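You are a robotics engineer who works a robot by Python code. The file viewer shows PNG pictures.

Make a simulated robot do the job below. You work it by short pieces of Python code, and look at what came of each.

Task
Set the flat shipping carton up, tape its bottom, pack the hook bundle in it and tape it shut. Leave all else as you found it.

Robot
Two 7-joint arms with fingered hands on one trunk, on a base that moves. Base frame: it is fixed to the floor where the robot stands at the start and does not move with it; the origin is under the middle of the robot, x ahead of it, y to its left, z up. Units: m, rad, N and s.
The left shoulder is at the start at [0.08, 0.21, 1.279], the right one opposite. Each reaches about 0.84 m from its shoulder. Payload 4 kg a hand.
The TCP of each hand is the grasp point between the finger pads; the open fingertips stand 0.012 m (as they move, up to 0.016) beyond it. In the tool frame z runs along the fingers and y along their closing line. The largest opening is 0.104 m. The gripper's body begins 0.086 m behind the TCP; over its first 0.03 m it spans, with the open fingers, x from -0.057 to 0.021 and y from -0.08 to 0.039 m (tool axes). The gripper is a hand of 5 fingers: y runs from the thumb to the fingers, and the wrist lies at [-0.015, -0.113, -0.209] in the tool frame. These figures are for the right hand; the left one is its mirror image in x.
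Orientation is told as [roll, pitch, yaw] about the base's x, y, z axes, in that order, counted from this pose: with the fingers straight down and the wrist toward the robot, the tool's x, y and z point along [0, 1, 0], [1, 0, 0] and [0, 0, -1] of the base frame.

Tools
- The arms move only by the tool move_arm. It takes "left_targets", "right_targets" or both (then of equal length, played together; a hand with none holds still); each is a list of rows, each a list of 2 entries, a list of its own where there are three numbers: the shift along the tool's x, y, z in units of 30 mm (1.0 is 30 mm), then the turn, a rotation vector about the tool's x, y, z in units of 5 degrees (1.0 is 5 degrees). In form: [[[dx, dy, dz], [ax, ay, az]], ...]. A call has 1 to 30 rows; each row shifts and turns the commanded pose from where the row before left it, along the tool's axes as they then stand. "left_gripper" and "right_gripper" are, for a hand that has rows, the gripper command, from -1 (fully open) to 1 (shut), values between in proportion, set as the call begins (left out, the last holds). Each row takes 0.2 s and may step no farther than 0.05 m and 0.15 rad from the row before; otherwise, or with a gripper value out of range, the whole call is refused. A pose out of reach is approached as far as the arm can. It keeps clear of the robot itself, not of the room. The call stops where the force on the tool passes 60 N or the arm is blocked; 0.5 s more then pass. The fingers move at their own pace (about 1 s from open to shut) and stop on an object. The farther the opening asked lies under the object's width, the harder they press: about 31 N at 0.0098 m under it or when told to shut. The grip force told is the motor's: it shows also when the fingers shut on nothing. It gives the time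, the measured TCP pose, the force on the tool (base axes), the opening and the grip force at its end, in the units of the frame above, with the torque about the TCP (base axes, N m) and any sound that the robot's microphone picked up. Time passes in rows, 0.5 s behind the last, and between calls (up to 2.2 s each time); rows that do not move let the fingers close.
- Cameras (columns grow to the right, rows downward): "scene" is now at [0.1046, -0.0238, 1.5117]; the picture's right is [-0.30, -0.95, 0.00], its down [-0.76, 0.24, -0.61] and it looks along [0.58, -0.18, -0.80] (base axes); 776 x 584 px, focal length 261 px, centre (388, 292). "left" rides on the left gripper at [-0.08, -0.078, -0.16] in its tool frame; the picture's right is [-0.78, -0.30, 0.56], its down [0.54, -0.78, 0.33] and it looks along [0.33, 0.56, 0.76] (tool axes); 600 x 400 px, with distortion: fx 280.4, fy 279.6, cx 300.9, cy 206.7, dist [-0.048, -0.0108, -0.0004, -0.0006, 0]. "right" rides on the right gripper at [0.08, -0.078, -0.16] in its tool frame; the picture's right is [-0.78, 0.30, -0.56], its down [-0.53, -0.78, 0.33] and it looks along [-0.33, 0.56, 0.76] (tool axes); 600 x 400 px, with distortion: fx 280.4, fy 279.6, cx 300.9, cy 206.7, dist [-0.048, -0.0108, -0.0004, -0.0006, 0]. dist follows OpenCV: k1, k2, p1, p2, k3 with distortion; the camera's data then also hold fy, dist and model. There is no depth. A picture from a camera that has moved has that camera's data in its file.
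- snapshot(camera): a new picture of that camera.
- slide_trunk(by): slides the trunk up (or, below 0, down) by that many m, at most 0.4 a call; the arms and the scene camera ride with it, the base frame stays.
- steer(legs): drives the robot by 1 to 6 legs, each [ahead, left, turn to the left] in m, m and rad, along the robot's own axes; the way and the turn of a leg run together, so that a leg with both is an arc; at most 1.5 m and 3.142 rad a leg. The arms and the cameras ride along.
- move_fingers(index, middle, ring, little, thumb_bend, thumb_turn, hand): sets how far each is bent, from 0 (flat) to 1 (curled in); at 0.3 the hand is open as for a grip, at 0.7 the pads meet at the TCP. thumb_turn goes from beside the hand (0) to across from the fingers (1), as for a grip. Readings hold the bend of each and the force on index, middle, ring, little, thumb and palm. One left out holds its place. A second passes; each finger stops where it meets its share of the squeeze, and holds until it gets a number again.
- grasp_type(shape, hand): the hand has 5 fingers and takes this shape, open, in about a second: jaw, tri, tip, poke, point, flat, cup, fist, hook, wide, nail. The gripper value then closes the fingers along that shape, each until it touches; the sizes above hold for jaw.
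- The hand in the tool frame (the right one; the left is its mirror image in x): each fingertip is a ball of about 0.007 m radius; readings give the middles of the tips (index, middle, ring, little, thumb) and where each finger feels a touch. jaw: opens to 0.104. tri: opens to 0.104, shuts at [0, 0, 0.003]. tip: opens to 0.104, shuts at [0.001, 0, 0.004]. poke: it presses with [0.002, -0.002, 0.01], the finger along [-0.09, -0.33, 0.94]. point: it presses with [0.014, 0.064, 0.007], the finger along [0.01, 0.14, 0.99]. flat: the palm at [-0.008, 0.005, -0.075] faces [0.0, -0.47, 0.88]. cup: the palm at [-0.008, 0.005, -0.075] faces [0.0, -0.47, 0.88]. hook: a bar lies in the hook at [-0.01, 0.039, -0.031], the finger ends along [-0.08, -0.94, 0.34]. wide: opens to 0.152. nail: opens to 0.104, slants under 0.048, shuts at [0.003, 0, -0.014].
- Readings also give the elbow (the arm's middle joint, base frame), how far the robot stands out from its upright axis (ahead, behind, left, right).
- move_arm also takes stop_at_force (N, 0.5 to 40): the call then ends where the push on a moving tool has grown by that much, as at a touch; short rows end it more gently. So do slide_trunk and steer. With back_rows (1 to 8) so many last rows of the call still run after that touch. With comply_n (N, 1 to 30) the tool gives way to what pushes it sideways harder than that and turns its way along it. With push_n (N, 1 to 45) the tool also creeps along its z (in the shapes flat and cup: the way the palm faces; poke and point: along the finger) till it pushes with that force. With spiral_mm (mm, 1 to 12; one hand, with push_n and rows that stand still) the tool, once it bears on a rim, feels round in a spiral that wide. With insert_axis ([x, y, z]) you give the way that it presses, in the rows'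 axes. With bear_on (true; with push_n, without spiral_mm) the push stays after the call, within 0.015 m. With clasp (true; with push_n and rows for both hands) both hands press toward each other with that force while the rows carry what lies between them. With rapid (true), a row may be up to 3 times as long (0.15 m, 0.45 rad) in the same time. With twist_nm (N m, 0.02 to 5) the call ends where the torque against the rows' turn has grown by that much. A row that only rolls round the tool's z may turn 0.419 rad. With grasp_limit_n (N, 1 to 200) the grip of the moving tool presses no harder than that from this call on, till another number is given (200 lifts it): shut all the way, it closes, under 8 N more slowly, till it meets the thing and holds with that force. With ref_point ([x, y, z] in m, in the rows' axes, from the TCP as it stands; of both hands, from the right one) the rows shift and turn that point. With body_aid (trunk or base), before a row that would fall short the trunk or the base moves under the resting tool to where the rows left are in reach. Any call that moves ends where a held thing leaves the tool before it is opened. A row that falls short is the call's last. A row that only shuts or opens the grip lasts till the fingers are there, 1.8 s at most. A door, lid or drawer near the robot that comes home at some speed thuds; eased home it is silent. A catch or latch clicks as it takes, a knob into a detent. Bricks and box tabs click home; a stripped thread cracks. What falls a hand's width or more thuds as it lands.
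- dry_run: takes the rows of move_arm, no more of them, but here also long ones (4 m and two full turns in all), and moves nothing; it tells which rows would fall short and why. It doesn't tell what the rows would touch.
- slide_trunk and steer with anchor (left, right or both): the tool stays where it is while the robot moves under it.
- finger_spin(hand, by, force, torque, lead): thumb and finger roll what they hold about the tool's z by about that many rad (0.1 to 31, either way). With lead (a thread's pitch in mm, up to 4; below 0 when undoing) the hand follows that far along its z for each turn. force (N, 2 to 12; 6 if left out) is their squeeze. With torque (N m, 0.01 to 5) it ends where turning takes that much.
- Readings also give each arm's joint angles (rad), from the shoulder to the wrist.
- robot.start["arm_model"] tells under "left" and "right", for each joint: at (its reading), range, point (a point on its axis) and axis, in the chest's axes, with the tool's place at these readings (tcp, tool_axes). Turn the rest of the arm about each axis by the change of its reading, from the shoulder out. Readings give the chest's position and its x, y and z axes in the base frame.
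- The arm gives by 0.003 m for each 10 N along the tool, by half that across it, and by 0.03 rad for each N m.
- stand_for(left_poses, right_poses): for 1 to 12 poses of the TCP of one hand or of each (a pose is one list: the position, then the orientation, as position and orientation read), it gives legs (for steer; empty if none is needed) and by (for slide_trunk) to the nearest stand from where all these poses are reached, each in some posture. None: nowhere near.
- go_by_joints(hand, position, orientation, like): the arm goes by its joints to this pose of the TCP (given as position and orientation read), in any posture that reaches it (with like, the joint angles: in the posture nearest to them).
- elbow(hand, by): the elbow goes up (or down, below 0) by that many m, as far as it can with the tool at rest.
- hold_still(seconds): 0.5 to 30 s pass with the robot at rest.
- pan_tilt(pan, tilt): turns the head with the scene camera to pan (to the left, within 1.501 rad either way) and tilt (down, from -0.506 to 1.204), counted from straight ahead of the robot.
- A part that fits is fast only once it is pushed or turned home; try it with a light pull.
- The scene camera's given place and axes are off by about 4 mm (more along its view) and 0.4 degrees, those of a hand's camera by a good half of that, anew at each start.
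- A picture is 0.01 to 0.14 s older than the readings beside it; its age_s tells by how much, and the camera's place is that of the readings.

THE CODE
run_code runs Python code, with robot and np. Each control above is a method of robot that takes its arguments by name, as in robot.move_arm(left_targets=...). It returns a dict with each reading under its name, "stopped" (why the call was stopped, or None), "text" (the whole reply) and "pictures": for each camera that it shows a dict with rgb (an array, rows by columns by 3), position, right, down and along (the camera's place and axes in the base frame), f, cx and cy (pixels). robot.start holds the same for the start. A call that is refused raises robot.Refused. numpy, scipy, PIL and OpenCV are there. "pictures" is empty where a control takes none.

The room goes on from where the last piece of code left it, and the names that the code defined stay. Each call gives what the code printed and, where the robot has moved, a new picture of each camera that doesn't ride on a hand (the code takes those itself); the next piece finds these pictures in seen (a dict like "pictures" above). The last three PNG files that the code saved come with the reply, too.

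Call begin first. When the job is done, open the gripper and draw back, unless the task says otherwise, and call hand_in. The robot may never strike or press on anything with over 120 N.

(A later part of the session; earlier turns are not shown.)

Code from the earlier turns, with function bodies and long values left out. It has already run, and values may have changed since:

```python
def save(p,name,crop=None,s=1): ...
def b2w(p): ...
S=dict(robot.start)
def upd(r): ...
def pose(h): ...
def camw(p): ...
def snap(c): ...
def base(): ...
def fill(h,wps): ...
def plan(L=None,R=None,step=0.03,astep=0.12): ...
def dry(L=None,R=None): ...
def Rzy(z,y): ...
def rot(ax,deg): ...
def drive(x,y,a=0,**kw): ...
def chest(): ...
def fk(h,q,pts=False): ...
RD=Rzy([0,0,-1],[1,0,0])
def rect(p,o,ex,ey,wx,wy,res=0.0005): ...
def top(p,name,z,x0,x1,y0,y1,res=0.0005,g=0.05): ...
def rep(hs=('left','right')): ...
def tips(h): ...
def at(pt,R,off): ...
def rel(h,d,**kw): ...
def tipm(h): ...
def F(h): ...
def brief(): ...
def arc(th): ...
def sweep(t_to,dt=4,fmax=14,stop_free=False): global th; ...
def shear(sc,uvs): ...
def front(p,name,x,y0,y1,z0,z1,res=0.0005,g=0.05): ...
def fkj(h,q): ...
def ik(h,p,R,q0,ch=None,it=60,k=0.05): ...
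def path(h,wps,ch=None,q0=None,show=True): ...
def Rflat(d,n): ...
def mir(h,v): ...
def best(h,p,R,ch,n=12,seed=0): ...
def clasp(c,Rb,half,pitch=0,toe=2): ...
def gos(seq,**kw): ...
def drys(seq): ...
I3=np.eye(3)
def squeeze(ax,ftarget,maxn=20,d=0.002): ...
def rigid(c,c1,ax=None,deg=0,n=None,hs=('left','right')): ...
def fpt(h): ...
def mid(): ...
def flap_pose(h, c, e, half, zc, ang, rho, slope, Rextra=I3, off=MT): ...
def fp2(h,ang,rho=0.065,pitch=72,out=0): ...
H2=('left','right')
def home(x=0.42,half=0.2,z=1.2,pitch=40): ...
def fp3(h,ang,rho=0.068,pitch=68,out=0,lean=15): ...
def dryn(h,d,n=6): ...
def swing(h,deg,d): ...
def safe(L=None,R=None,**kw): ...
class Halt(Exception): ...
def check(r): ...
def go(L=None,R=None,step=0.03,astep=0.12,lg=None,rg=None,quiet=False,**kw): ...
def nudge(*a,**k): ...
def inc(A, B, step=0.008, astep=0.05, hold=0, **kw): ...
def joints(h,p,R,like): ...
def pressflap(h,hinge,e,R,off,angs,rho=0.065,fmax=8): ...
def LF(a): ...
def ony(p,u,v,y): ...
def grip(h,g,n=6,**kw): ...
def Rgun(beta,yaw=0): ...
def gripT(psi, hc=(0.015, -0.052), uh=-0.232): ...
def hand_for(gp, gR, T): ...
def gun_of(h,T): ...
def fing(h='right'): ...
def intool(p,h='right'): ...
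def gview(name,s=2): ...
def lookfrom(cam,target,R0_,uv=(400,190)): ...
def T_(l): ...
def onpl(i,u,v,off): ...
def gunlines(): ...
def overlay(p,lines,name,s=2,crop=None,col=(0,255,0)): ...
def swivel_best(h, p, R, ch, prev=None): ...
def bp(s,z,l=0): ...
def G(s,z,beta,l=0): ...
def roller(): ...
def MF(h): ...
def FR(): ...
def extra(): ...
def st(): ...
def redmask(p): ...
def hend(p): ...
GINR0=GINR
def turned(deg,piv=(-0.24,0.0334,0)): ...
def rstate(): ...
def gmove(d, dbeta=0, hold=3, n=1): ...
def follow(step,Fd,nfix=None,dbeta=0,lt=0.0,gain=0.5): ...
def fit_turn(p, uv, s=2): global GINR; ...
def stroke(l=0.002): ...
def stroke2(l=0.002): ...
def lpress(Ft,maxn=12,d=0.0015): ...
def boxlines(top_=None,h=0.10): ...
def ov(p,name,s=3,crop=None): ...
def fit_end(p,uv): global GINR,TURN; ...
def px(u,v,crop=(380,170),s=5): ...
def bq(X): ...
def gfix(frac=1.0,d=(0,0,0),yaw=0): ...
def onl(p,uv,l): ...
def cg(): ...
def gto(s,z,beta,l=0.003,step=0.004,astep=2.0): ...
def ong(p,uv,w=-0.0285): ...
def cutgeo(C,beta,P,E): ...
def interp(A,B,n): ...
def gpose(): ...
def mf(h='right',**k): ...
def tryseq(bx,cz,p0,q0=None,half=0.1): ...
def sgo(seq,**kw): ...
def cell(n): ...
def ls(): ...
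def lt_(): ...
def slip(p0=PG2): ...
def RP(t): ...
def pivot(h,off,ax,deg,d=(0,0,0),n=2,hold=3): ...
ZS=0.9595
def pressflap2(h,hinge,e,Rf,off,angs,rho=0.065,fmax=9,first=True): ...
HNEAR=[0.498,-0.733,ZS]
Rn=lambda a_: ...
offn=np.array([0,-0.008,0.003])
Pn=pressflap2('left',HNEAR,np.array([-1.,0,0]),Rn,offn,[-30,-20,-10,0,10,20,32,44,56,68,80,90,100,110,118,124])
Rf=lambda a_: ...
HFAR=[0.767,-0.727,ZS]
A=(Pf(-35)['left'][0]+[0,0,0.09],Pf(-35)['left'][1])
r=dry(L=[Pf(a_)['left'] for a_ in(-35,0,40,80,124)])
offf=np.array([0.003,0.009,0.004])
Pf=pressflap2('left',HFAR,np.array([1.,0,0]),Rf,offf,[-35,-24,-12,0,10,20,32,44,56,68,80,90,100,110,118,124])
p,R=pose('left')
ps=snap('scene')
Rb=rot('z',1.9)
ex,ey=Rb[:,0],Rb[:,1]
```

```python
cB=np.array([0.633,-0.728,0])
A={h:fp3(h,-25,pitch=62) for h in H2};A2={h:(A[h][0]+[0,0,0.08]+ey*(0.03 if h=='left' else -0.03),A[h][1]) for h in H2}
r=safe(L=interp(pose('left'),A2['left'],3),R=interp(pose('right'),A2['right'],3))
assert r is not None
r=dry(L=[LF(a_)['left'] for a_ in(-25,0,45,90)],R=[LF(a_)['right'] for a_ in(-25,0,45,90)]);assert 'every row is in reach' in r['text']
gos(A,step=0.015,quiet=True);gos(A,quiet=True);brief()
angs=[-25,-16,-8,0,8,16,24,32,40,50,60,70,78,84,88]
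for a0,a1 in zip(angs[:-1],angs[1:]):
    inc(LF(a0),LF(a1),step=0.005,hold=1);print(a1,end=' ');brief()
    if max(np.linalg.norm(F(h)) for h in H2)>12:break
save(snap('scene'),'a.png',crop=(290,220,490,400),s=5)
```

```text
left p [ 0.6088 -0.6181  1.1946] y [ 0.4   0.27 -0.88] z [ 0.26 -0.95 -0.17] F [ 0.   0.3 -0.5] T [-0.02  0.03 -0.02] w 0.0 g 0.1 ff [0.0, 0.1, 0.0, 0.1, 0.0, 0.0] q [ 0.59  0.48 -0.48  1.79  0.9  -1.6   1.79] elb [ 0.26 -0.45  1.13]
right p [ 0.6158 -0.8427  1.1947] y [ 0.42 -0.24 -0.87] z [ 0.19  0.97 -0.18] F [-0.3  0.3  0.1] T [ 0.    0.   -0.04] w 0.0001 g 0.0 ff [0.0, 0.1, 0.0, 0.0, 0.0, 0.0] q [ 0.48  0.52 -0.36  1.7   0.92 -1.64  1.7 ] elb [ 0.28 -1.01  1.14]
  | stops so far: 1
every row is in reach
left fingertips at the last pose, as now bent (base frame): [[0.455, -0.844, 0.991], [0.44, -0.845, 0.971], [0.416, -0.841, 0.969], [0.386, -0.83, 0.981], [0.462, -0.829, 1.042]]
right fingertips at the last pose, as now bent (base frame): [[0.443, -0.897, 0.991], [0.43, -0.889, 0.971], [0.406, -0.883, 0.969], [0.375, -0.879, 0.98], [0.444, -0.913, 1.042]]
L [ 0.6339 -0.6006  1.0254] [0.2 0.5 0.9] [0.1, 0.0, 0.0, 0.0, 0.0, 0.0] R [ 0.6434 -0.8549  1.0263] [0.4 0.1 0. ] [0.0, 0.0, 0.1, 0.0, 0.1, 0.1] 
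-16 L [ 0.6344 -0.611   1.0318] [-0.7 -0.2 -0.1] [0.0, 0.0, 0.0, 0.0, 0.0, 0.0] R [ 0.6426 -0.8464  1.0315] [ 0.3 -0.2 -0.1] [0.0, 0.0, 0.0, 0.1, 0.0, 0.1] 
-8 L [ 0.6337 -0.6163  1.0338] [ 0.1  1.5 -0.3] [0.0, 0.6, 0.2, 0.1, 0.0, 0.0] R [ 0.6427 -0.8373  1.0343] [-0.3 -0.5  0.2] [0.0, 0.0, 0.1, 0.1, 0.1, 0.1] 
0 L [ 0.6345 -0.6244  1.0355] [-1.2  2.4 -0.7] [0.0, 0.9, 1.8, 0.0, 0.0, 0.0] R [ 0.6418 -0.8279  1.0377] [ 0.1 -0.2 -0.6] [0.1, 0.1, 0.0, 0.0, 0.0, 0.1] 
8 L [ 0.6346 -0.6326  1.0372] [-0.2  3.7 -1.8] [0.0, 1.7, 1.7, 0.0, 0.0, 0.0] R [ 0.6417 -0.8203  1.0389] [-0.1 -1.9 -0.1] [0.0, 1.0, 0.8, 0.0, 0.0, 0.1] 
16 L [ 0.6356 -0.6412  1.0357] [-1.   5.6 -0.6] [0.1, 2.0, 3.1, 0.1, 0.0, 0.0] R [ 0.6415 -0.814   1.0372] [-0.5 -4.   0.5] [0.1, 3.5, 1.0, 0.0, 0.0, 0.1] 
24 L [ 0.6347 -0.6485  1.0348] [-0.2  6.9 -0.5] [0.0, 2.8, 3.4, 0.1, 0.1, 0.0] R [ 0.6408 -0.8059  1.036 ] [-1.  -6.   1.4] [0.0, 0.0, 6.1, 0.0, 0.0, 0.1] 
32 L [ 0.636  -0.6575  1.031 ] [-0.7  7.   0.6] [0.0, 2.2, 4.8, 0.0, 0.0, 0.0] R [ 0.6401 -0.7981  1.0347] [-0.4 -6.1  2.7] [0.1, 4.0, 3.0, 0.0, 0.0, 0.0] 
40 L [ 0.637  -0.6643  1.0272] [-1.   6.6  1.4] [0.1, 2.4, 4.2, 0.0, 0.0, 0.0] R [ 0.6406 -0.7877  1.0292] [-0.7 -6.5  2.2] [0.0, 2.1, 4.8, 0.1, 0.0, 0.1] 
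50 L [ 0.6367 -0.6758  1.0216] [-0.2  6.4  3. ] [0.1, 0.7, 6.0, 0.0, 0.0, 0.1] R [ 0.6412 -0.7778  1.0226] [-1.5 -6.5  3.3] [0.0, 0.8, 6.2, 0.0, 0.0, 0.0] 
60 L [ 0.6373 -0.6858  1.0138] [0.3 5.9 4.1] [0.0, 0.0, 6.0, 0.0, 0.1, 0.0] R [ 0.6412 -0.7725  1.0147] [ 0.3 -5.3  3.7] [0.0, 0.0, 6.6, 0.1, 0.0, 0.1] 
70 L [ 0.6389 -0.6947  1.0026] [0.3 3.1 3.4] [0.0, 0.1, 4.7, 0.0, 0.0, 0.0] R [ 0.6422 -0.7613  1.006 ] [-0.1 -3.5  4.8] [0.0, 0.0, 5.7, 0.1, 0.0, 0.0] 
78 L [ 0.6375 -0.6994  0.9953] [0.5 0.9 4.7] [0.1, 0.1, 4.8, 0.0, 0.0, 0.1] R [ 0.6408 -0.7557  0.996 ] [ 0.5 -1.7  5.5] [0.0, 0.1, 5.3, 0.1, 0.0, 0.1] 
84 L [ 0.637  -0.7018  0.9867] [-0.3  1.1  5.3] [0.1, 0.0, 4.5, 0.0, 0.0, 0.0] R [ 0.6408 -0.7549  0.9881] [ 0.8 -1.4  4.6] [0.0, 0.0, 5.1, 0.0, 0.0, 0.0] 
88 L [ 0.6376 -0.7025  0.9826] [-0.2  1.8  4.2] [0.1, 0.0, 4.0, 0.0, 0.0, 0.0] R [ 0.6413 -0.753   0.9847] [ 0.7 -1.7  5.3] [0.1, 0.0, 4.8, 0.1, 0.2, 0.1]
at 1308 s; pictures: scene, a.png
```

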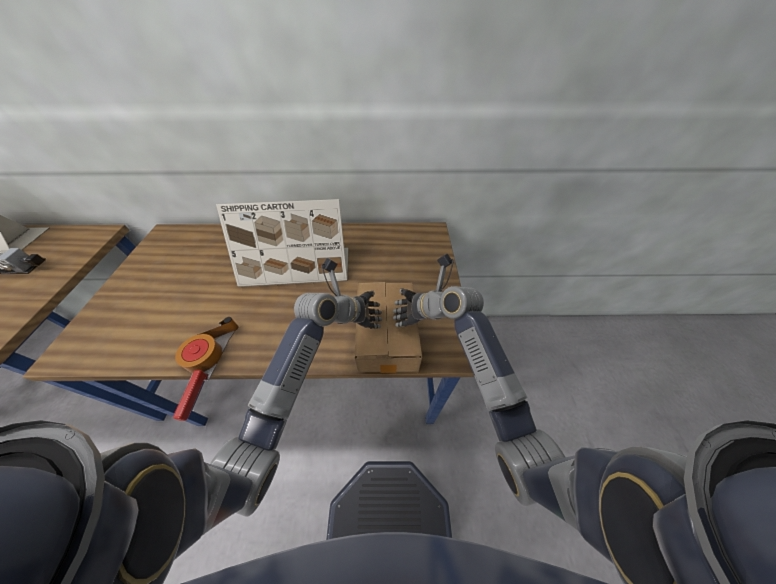

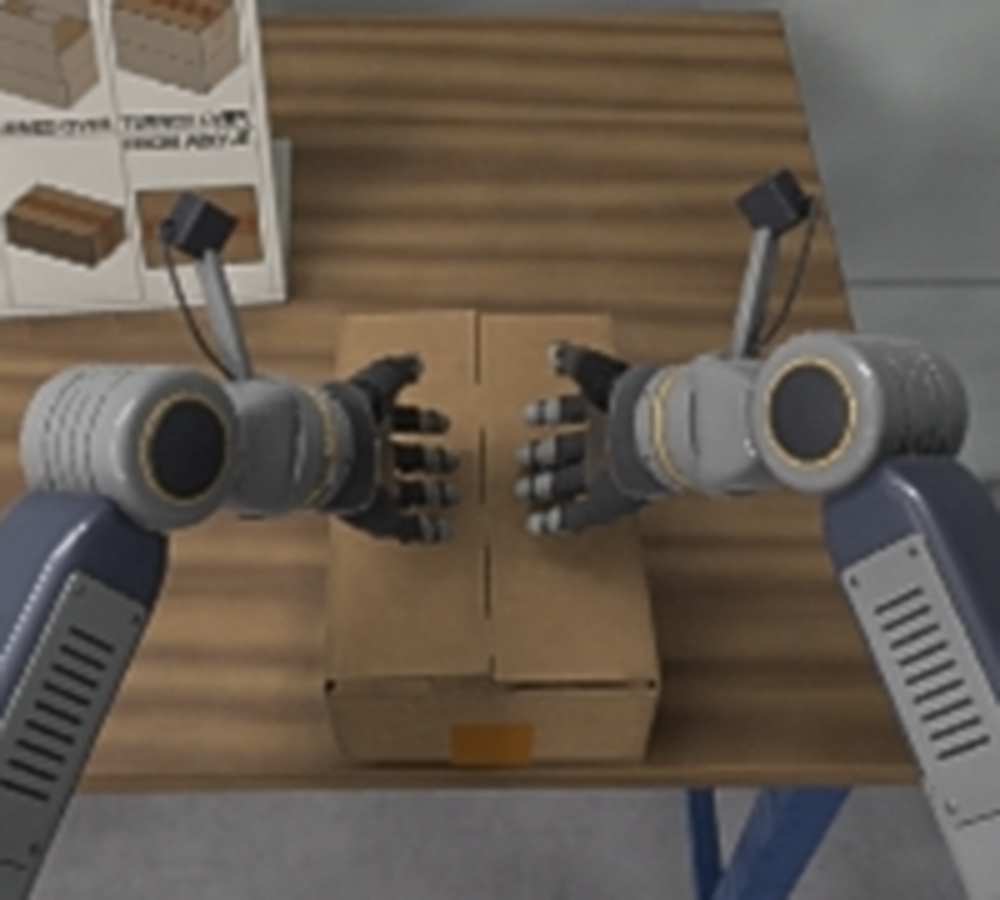

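```python
for i in range(10):
    dl=[0,0,-0.0015*(MF('left')[2]<10)];dr=[0,0,-0.0015*(MF('right')[2]<10)]
    nudge(dl=dl,dr=dr,hold=3);brief()
    if min(MF('left')[2],MF('right')[2])>10:break
print(tips('left').round(4),tips('right').round(4))
ps=snap('scene');top(ps,'a.png',0.9655,0.45,0.82,-0.88,-0.57,res=0.0004)
upd(robot.hold_still(seconds=10));brief()
for i in range(10):
    nudge(dl=[0,0.0008*i/3,0.006],dr=[0,-0.0008*i/3,0.006],hold=2);brief()
    if sum(S['left_finger forces'])+sum(S['right_finger forces'])<0.6:break
nudge(dl=[0,0.04,0.08],dr=[0,-0.04,0.08],n=4)
save(snap('scene'),'b.png',crop=(290,220,490,400),s=5)
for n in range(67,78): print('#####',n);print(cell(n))
```

```text
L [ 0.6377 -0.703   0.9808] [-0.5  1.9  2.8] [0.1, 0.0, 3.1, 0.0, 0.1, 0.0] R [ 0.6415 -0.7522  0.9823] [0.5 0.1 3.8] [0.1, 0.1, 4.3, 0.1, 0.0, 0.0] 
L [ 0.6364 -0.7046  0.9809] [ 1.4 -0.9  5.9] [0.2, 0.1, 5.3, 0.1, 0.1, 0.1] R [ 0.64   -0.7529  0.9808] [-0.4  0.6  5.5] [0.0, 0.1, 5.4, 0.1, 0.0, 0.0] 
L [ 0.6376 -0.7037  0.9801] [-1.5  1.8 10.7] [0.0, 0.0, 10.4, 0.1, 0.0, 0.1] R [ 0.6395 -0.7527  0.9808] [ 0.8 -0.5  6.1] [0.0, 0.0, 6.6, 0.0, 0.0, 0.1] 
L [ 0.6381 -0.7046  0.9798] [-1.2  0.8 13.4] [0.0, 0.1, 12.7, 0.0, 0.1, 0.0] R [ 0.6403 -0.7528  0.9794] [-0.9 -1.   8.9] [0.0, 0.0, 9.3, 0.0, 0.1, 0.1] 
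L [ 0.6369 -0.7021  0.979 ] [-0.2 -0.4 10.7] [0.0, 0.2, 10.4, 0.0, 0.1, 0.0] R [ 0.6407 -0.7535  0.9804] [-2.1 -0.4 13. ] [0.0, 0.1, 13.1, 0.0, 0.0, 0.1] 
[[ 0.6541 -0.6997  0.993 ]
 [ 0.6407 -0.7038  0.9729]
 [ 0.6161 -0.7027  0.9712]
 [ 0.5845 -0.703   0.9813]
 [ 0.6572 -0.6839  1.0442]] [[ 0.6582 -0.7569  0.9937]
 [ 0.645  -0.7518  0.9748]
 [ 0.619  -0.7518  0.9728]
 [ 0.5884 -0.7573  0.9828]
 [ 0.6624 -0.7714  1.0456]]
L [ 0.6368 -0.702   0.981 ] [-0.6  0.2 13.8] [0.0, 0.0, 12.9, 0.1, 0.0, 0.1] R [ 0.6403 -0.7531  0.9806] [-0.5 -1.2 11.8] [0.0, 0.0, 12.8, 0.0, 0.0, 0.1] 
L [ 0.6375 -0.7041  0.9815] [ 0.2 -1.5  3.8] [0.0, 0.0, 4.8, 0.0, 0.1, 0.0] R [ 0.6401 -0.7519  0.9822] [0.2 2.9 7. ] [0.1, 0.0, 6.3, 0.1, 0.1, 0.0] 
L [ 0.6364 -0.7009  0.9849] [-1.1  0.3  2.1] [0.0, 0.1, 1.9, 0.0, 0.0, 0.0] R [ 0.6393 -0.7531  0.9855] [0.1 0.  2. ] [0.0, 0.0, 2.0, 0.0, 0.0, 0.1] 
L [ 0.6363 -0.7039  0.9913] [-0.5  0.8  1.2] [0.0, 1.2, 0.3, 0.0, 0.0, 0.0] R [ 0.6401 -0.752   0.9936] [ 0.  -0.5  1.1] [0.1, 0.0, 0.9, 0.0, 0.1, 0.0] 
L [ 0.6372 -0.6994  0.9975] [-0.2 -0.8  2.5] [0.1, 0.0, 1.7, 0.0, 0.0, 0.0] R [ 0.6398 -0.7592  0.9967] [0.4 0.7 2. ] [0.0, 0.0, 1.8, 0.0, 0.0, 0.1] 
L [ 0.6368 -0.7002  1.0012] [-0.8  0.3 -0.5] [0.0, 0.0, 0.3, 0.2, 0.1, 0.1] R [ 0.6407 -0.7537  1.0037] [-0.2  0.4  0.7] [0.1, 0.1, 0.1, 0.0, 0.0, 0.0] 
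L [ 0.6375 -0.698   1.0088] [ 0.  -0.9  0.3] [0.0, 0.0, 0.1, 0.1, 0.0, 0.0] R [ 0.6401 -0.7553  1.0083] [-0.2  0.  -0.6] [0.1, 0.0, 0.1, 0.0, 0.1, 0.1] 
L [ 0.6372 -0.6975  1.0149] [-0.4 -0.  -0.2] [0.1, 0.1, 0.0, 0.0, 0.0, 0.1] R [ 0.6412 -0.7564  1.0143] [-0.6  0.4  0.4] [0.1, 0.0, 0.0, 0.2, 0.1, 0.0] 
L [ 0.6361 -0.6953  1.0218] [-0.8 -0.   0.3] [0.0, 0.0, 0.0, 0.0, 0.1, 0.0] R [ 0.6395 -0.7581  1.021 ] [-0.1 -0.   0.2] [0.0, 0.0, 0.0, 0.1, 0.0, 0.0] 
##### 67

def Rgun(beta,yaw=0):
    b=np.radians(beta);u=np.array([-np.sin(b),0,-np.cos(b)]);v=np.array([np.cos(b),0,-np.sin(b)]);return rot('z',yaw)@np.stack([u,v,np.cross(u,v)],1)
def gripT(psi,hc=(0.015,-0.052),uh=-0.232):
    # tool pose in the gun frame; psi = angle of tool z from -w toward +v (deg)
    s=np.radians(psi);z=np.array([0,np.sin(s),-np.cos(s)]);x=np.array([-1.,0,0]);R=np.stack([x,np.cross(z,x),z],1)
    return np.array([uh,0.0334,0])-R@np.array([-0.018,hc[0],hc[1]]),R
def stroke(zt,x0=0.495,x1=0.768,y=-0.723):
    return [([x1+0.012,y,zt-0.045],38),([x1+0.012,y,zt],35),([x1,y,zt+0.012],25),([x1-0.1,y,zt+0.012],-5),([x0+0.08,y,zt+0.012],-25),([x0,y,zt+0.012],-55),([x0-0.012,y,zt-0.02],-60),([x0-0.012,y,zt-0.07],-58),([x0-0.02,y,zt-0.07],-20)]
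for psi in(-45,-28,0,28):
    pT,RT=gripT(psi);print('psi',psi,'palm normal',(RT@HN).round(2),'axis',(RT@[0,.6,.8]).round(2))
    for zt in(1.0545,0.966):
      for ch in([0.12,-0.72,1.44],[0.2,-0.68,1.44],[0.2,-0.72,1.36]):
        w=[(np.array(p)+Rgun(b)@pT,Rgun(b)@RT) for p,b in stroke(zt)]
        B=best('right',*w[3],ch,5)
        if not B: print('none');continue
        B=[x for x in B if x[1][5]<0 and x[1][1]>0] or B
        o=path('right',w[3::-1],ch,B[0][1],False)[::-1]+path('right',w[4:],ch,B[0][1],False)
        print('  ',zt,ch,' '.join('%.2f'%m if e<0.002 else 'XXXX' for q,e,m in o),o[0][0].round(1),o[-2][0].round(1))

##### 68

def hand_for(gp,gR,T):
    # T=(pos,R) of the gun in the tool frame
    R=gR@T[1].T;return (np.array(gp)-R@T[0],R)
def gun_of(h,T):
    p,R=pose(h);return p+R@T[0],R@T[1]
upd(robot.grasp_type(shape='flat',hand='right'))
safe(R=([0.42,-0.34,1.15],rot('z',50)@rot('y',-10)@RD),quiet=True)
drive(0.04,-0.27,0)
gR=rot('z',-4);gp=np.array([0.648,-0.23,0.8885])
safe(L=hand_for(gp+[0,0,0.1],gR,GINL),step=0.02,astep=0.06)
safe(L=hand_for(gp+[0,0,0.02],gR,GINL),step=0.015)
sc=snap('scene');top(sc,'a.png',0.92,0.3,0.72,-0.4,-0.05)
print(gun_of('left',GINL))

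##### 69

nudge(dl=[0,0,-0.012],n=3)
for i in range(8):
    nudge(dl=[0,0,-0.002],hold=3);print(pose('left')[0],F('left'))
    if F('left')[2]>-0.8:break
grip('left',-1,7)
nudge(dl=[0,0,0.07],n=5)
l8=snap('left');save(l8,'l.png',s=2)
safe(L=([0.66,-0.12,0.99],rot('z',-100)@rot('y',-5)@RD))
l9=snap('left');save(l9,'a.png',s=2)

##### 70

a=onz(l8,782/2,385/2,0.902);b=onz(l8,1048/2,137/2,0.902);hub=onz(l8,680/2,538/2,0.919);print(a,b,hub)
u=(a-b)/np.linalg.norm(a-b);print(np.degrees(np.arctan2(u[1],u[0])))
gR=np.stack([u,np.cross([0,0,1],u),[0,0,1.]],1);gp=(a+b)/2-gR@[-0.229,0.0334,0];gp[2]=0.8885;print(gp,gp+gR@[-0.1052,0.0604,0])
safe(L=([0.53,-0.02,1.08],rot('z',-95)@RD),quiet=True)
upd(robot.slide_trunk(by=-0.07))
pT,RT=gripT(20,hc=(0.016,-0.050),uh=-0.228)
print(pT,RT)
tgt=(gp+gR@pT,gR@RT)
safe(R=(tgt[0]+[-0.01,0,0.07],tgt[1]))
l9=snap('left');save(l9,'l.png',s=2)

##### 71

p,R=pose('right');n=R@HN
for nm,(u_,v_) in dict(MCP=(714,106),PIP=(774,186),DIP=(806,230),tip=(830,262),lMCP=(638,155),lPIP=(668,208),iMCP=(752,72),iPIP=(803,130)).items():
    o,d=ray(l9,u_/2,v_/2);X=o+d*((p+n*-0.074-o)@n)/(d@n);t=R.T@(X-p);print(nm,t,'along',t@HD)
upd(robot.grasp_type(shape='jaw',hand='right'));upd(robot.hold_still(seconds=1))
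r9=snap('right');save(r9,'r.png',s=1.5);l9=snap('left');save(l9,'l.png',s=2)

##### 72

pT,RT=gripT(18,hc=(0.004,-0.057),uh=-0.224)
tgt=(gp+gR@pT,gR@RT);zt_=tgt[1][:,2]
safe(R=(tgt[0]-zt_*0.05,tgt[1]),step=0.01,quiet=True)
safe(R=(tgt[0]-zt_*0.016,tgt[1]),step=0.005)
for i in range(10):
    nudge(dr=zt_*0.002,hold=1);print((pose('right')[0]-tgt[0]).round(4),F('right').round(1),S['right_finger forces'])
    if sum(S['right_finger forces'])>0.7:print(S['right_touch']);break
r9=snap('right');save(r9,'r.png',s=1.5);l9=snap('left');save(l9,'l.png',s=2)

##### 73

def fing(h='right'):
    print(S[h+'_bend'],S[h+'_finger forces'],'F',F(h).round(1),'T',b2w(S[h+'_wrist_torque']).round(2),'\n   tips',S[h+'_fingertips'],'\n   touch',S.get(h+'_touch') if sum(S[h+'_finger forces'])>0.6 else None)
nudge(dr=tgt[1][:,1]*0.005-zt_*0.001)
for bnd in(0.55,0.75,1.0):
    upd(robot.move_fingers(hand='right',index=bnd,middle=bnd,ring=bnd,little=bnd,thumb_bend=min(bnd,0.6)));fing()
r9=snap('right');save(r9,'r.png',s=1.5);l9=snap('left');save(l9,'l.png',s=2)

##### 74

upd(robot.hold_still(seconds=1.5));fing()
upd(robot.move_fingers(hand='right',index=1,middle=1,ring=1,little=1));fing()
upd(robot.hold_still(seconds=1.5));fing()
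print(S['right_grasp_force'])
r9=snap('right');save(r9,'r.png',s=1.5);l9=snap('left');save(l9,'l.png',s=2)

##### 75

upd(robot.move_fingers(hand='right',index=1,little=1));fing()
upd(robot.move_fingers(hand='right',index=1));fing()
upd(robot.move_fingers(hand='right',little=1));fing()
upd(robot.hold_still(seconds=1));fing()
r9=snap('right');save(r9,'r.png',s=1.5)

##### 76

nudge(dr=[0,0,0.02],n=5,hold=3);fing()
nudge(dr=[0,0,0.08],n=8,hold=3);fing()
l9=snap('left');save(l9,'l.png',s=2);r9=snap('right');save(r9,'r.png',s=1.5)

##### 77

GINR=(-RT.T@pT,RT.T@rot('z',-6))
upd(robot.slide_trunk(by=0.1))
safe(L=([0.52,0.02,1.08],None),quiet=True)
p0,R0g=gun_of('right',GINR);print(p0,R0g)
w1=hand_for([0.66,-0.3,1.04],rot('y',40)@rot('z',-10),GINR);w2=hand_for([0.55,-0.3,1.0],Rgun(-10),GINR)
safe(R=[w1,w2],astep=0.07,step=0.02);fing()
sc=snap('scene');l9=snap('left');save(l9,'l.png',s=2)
at 1334 s; pictures: scene, a.png, b.png
```

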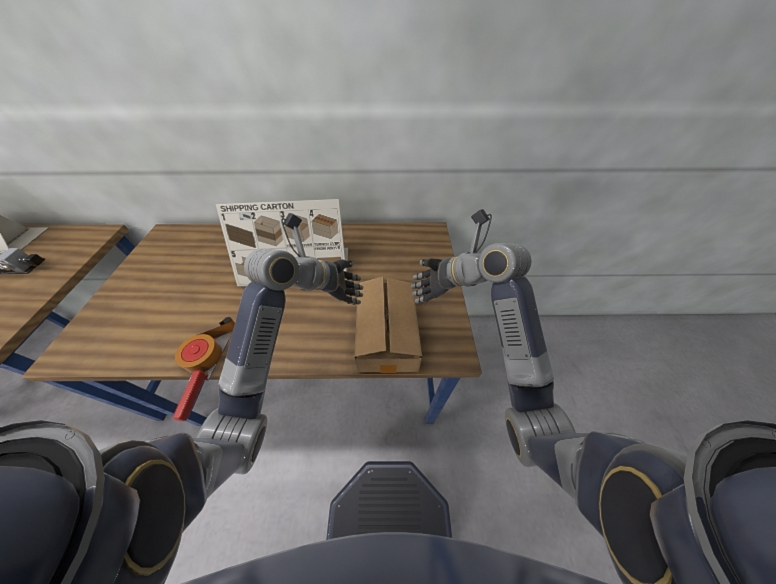

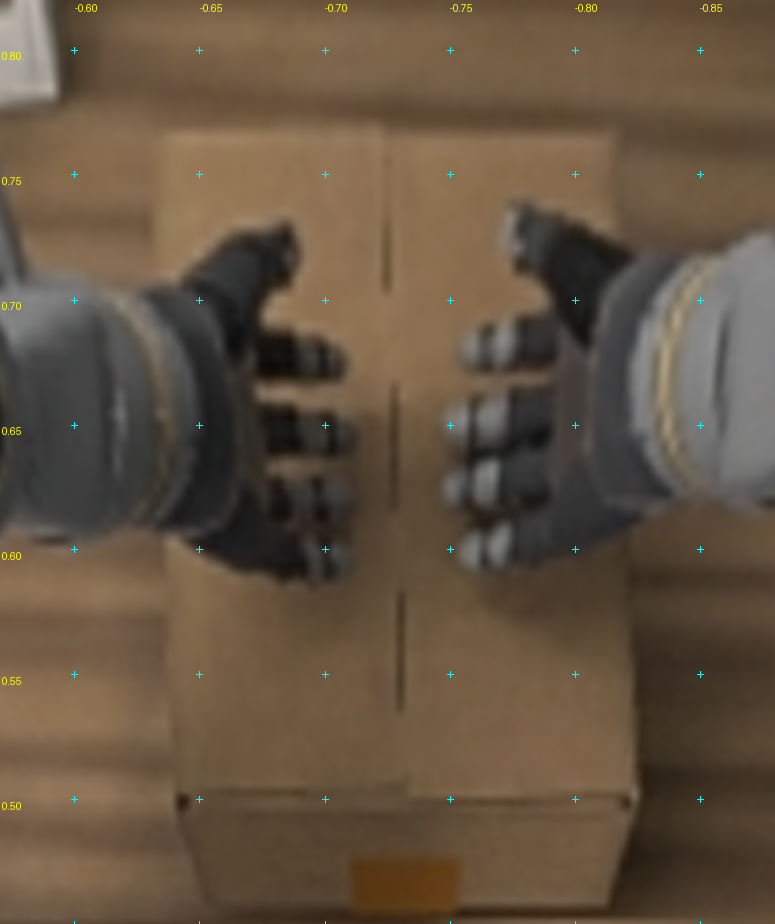

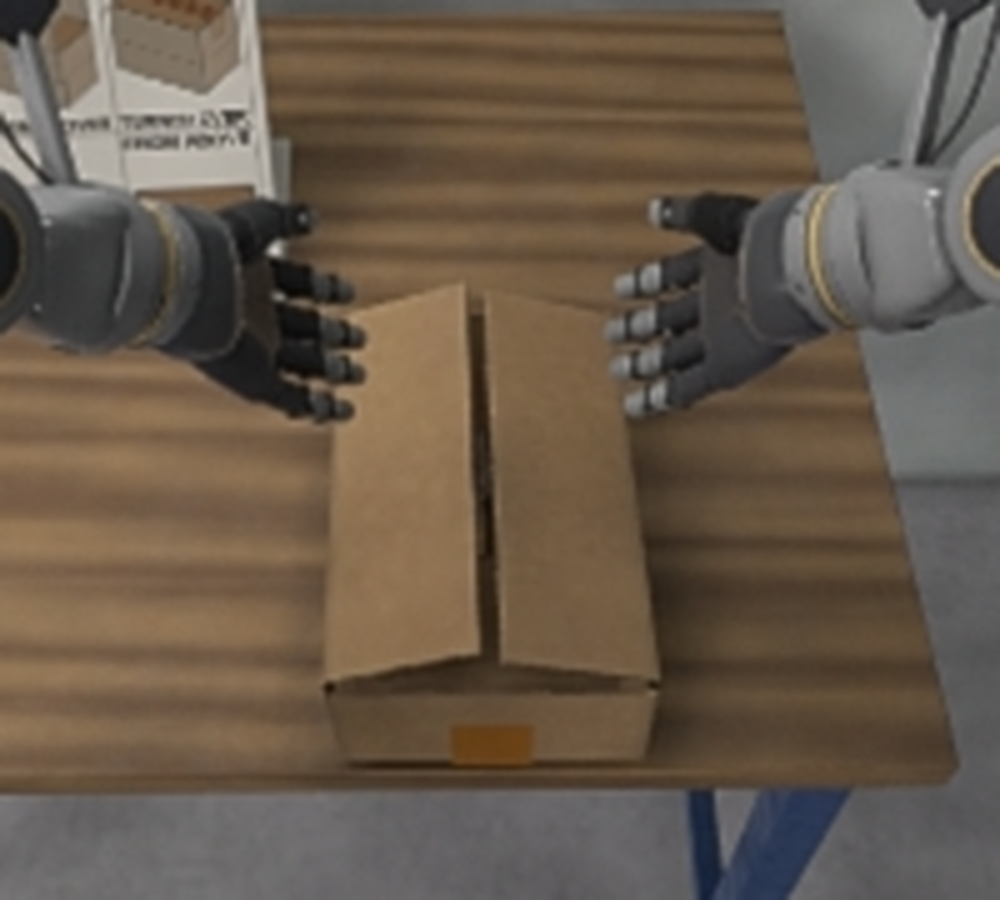

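```python
b=base();H=clasp([b[0]+0.63,b[1],1.20],I3,0.2,15)
safe(L=interp(pose('left'),H['left'],3),R=interp(pose('right'),H['right'],3),quiet=True)
drive(0.03,-0.27,0)
r=upd(robot.slide_trunk(by=1.35-chest()[0][2]))
for h in H2: upd(robot.grasp_type(shape='jaw',hand=h))
gR=rot('z',1.5);gp=np.array([0.659,-0.207,0.8885])
pT,RT=gripT(18,hc=(0.004,-0.057),uh=-0.224);tgt=(gp+gR@pT,gR@RT);zt_=tgt[1][:,2]
safe(L=interp(pose('left'),(np.array([0.56,-0.02,1.03]),rot('z',-95)@RD),4))
safe(R=interp(pose('right'),(tgt[0]+[0,-0.12,0.22],tgt[1]),5))
pl=snap('left');save(pl,'a.png',s=2);top(pl,'b.png',0.902,0.33,0.72,-0.34,-0.02,res=0.0004)
```

```text
base [ 0.0233 -0.2585 -0.001 ] None
left p [ 0.5604 -0.0197  1.0294] y [-0.08 -1.   -0.  ] z [-0.  0. -1.] F [ 0.  -0.4  0.3] T [-0.03 -0.01  0.01] w 0.0972 g 0.1 ff [0.0, 0.0, 0.0, 0.0, 0.0, 0.0] q [ 0.66  0.98 -0.81  1.    1.32 -1.75 -1.52] elb [0.29 0.11 1.17]
  | stops so far: 1
right p [ 0.4158 -0.2889  1.0523] y [-0.02  0.95  0.31] z [-0.01  0.31 -0.95] F [ 0.1 -0.2 -0.6] T [0.   0.03 0.02] w 0.0956 g 0.2 ff [0.1, 0.1, 0.1, 0.1, 0.0, 0.0] q [ 0.49  0.37 -0.65  1.76  1.18 -1.67 -1.06] elb [ 0.18 -0.53  1.07]
  | stops so far: 1
at 1355 s; pictures: scene, a.png, b.png
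```

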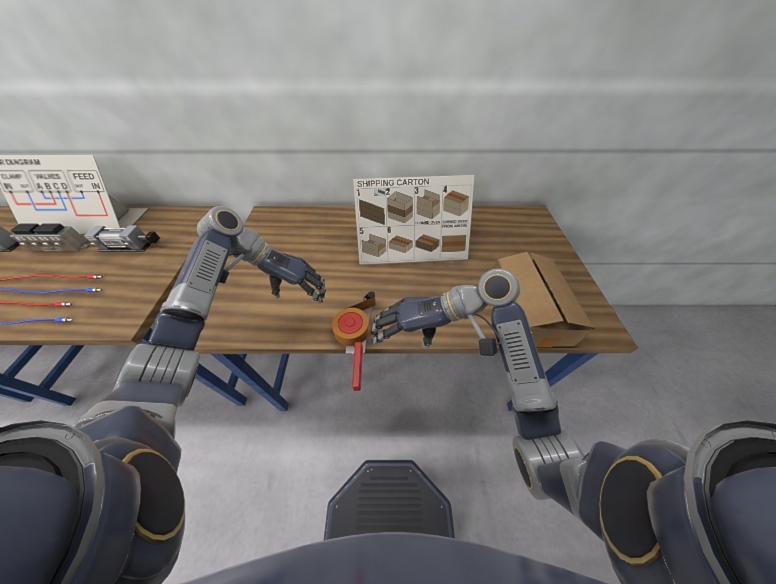

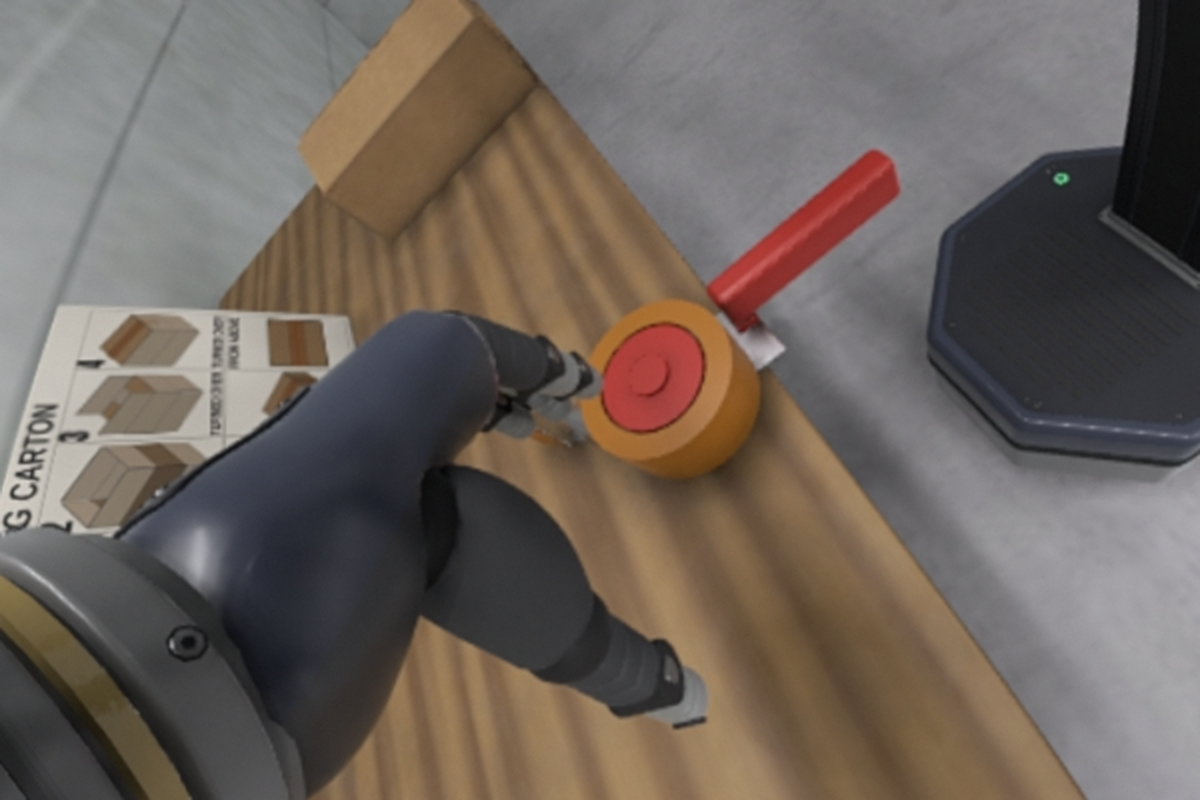

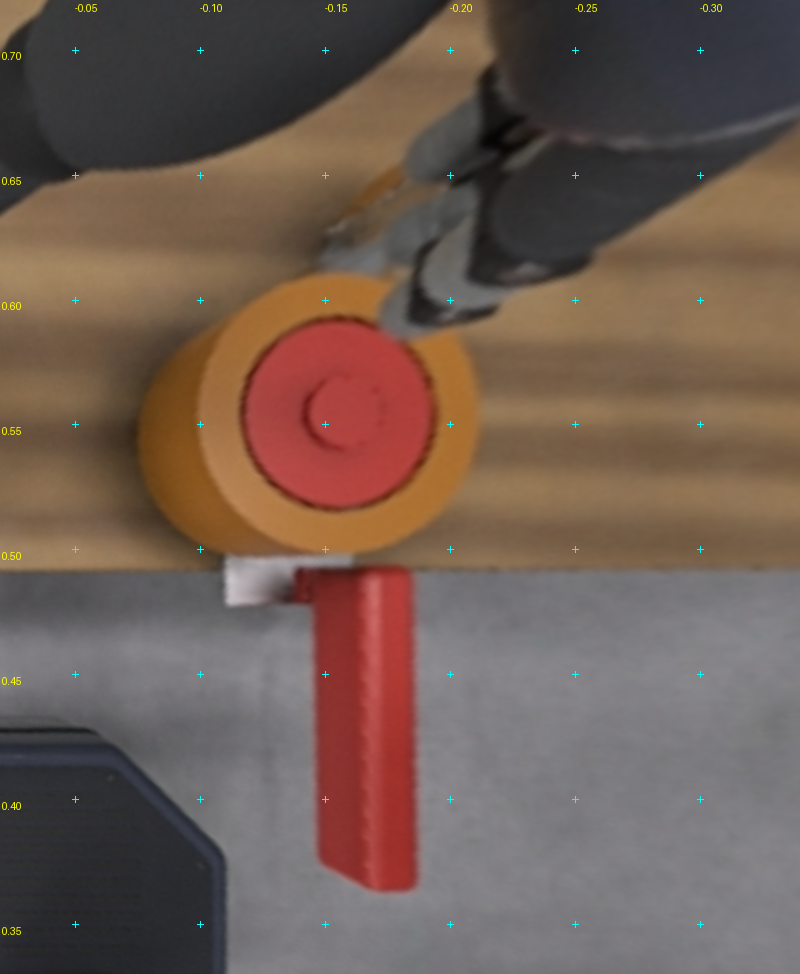

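```python
gR=rot('z',0.8);gp=np.array([0.658,-0.2066,0.8885]);tgt=(gp+gR@pT,gR@RT);zt_=tgt[1][:,2]
hov=(np.array([0.42,-0.31,1.11]),tgt[1])
safe(R=[hov],quiet=True)
q,e_,P_=ik('right',*hov,np.array([0.8,1.3,-1.9,1.73,-0.5,0.64,1.6]),k=0.0);print(q.round(2),e_)
joints('right',*hov,q)
path('right',interp(hov,tgt,3))
```

```text
[ 0.89  1.65 -1.93  1.81 -0.54  0.64  1.77] 3.1031676915590914e-17
right p [ 0.421  -0.3103  1.1112] y [-0.01  0.95  0.31] z [ 0.    0.31 -0.95] F [-0.7 -0.2 -0.5] T [-0.    0.01  0.01] w 0.0956 g 0.1 ff [0.0, 0.1, 0.0, 0.0, 0.1, 0.1] q [ 0.88  1.69 -1.94  1.83 -0.49  0.62  1.75] elb [ 0.28 -0.72  1.39]
  | stops so far: 1
r q [ 0.76  1.31 -1.96  1.68 -0.93  0.55  1.92] err 0.000 margin 0.60 j3 elb [ 0.31 -0.69  1.28] wr [ 0.44 -0.43  1.18]
r q [ 0.65  0.9  -1.85  1.44 -1.3   0.62  1.94] err 0.000 margin 0.72 j3 elb [ 0.29 -0.63  1.17] wr [ 0.43 -0.38  1.09]
r q [ 0.39  0.59 -1.53  1.06 -1.42  0.68  1.69] err 0.000 margin 1.03 j4 elb [ 0.25 -0.56  1.1 ] wr [ 0.43 -0.34  1.  ]
at 1362 s; pictures: scene
```

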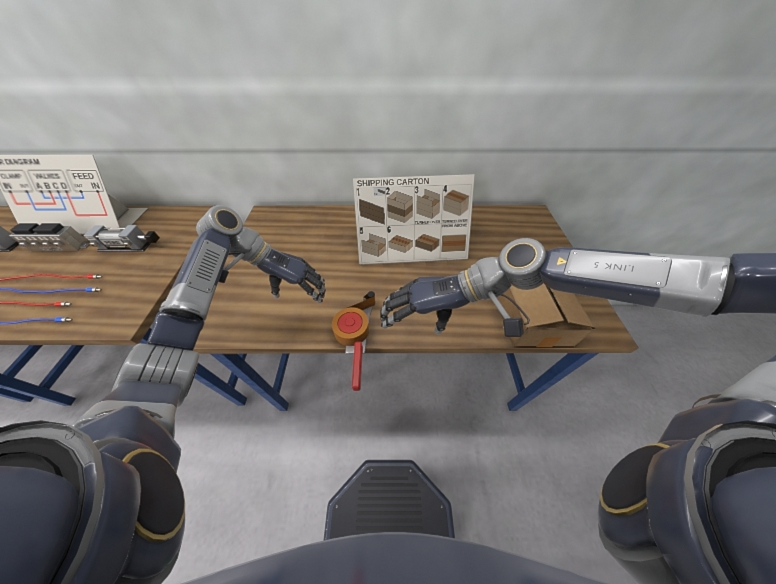

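```python
safe(R=[(tgt[0]-zt_*0.11,tgt[1])],step=0.025,quiet=True)
safe(R=(tgt[0]-zt_*0.05,tgt[1]),step=0.01,quiet=True)
safe(R=(tgt[0]-zt_*0.016,tgt[1]),step=0.005)
for i in range(10):
    nudge(dr=zt_*0.002,hold=1);print((pose('right')[0]-tgt[0]).round(4),F('right').round(1),S['right_finger forces'])
    if sum(S['right_finger forces'])>0.7:print(S['right_touch']);break
print('release pose rel. to gun',np.array(gR).T@(pose('right')[0]-gp), 'GINR0 tcp',-GINR0[1].T@GINR0[0])
save(snap('right'),'a.png',s=1.5);save(snap('left'),'b.png',s=2)
```

```text
right p [ 0.4155 -0.1689  0.8473] y [-0.02  0.95  0.31] z [-0.    0.31 -0.95] F [ 0.3  0.7 -0.4] T [0.   0.   0.02] w 0.0956 g 0.0 ff [0.0, 0.1, 0.1, 0.0, 0.1, 0.1] q [ 0.34  0.94 -2.04  1.15 -0.64  0.38  1.44] elb [ 0.33 -0.57  1.18]
  | stops so far: 1
[ 0.0008 -0.0041  0.0124] [-0.1 -0.8 -0.2] [0.1, 0.0, 0.0, 0.0, 0.1, 0.0]
[-0.0004 -0.0036  0.0111] [-0.4 -0.   0.1] [0.0, 0.1, 0.0, 0.0, 0.0, 0.1]
[-0.001  -0.0038  0.0088] [-0.9  0.1  0.3] [0.0, 0.1, 0.0, 0.0, 0.1, 0.0]
[ 0.0006 -0.0019  0.0068] [-0.   0.1 -0.6] [0.1, 0.0, 0.0, 0.0, 0.0, 0.1]
[ 0.0004 -0.0027  0.0055] [-0.1 -0.3  0.4] [0.0, 0.1, 0.0, 0.4, 0.0, 0.0]
[-0.0019 -0.001   0.0031] [0.1 1.7 1.9] [0.0, 0.0, 0.1, 1.5, 0.0, 0.0]
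[None, None, None, [-0.0472, 0.0212, -0.0677], None]
release pose rel. to gun [-0.2439  0.0462 -0.0523] GINR0 tcp [-0.2431  0.0642 -0.0593]
at 1375 s; pictures: scene, a.png, b.png
```

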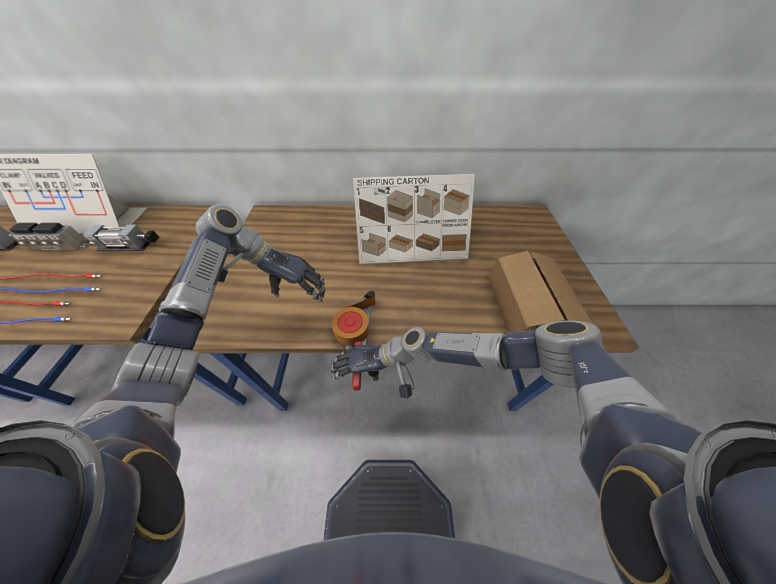

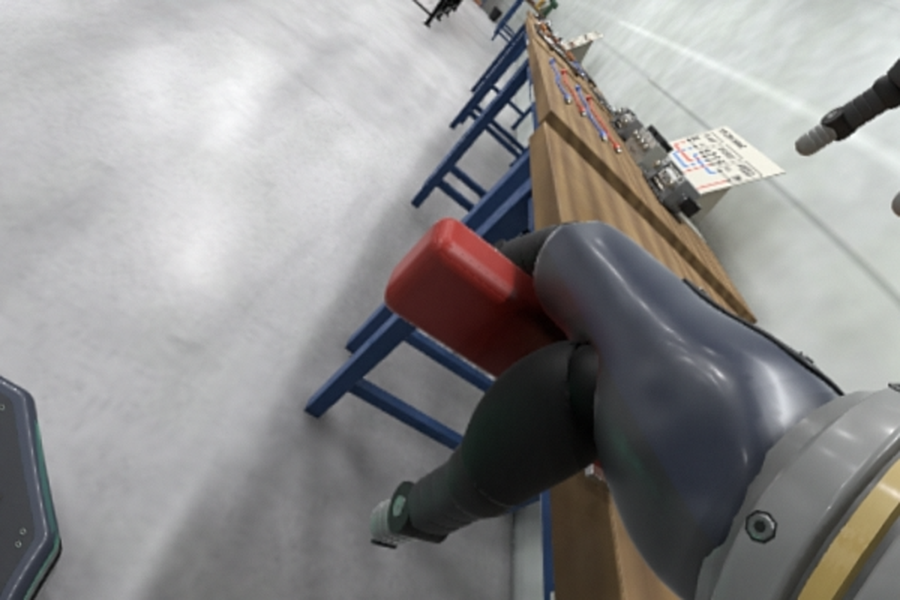

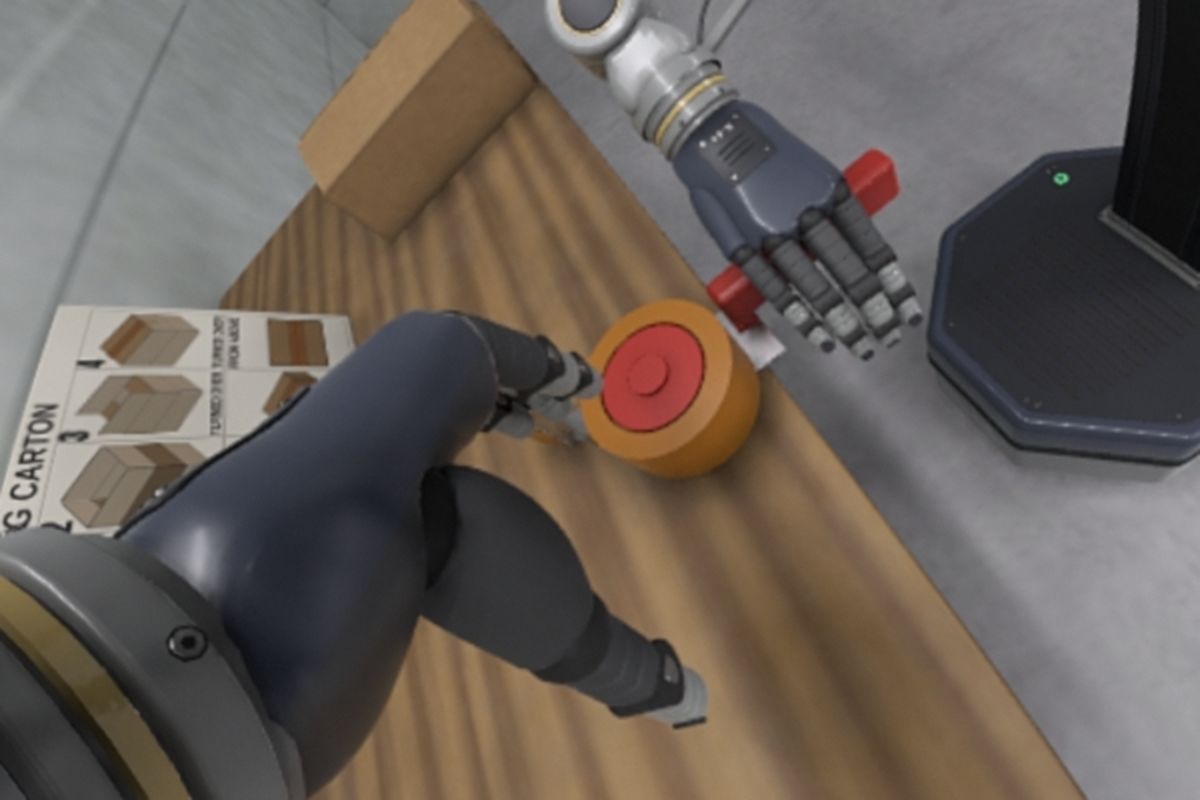

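```python
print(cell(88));print('####');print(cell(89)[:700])
n=140
cells_=[]
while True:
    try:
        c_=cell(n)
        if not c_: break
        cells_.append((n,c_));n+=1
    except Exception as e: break
print(n)
for n_,c_ in cells_[-9:-6]: print('####',n_);print(c_[:2000])
rep();fing()
print(tgt,zt_,gp,gR)
save(snap('right'),'r.png',s=1.5);save(snap('left'),'l.png',s=2);save(snap('scene'),'a.png',s=1.5)
```

```text
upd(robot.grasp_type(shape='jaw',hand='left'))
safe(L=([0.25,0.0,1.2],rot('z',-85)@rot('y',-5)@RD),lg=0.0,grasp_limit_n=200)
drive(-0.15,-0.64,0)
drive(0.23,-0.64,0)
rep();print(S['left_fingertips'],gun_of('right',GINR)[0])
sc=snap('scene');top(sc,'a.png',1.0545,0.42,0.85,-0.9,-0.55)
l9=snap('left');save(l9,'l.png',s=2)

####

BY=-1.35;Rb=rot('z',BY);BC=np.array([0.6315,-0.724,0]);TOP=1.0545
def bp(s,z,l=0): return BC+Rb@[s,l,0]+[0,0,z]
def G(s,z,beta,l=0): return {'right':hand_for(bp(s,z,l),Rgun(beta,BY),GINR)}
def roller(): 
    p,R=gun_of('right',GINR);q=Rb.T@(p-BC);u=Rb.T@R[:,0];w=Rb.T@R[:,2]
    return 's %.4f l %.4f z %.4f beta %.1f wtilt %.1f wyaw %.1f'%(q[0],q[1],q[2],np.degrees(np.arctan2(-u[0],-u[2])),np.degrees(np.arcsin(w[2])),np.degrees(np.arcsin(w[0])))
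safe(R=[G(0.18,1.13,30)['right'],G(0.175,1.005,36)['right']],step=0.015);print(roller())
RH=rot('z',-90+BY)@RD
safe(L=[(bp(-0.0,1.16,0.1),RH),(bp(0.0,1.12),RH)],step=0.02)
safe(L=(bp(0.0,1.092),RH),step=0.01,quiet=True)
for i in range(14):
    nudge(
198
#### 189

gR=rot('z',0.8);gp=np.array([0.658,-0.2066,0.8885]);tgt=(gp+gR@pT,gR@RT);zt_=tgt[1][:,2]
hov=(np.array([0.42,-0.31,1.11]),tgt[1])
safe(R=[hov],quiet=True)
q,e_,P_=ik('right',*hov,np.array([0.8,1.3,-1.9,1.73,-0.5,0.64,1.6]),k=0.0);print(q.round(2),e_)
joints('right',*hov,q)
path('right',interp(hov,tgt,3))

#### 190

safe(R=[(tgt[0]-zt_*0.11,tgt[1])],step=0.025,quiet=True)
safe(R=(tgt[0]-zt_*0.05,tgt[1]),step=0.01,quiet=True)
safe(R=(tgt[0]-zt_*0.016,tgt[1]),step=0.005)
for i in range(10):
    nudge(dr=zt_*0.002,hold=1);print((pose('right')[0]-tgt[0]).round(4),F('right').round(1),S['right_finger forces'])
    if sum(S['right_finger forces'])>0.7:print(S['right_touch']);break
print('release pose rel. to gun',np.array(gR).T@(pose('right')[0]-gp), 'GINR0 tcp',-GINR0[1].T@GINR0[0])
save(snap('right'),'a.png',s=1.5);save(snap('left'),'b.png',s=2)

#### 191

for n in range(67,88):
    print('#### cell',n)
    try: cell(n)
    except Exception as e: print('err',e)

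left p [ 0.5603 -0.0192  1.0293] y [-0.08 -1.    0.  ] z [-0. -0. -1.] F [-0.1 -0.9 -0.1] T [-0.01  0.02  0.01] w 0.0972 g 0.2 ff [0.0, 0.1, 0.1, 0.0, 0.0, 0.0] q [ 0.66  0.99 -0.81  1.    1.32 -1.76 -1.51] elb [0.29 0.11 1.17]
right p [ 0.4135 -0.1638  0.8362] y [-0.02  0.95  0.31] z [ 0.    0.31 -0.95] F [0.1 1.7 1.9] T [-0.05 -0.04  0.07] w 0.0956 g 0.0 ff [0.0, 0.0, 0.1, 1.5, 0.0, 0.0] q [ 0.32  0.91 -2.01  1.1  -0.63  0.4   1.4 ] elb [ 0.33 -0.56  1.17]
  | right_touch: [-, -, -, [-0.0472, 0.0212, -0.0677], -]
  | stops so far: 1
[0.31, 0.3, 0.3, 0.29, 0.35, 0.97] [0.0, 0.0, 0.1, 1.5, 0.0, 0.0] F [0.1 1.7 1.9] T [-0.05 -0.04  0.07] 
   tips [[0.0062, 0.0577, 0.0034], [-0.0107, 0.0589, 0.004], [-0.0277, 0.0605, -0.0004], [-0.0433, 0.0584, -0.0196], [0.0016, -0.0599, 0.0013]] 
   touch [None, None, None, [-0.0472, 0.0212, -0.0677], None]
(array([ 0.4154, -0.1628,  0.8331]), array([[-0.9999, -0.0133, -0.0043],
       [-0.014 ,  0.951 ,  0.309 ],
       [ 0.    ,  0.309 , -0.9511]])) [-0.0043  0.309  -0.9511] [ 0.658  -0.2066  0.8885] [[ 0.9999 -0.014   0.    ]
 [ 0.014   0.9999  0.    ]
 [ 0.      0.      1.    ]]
at 1378 s; pictures: r.png, l.png, a.png
```

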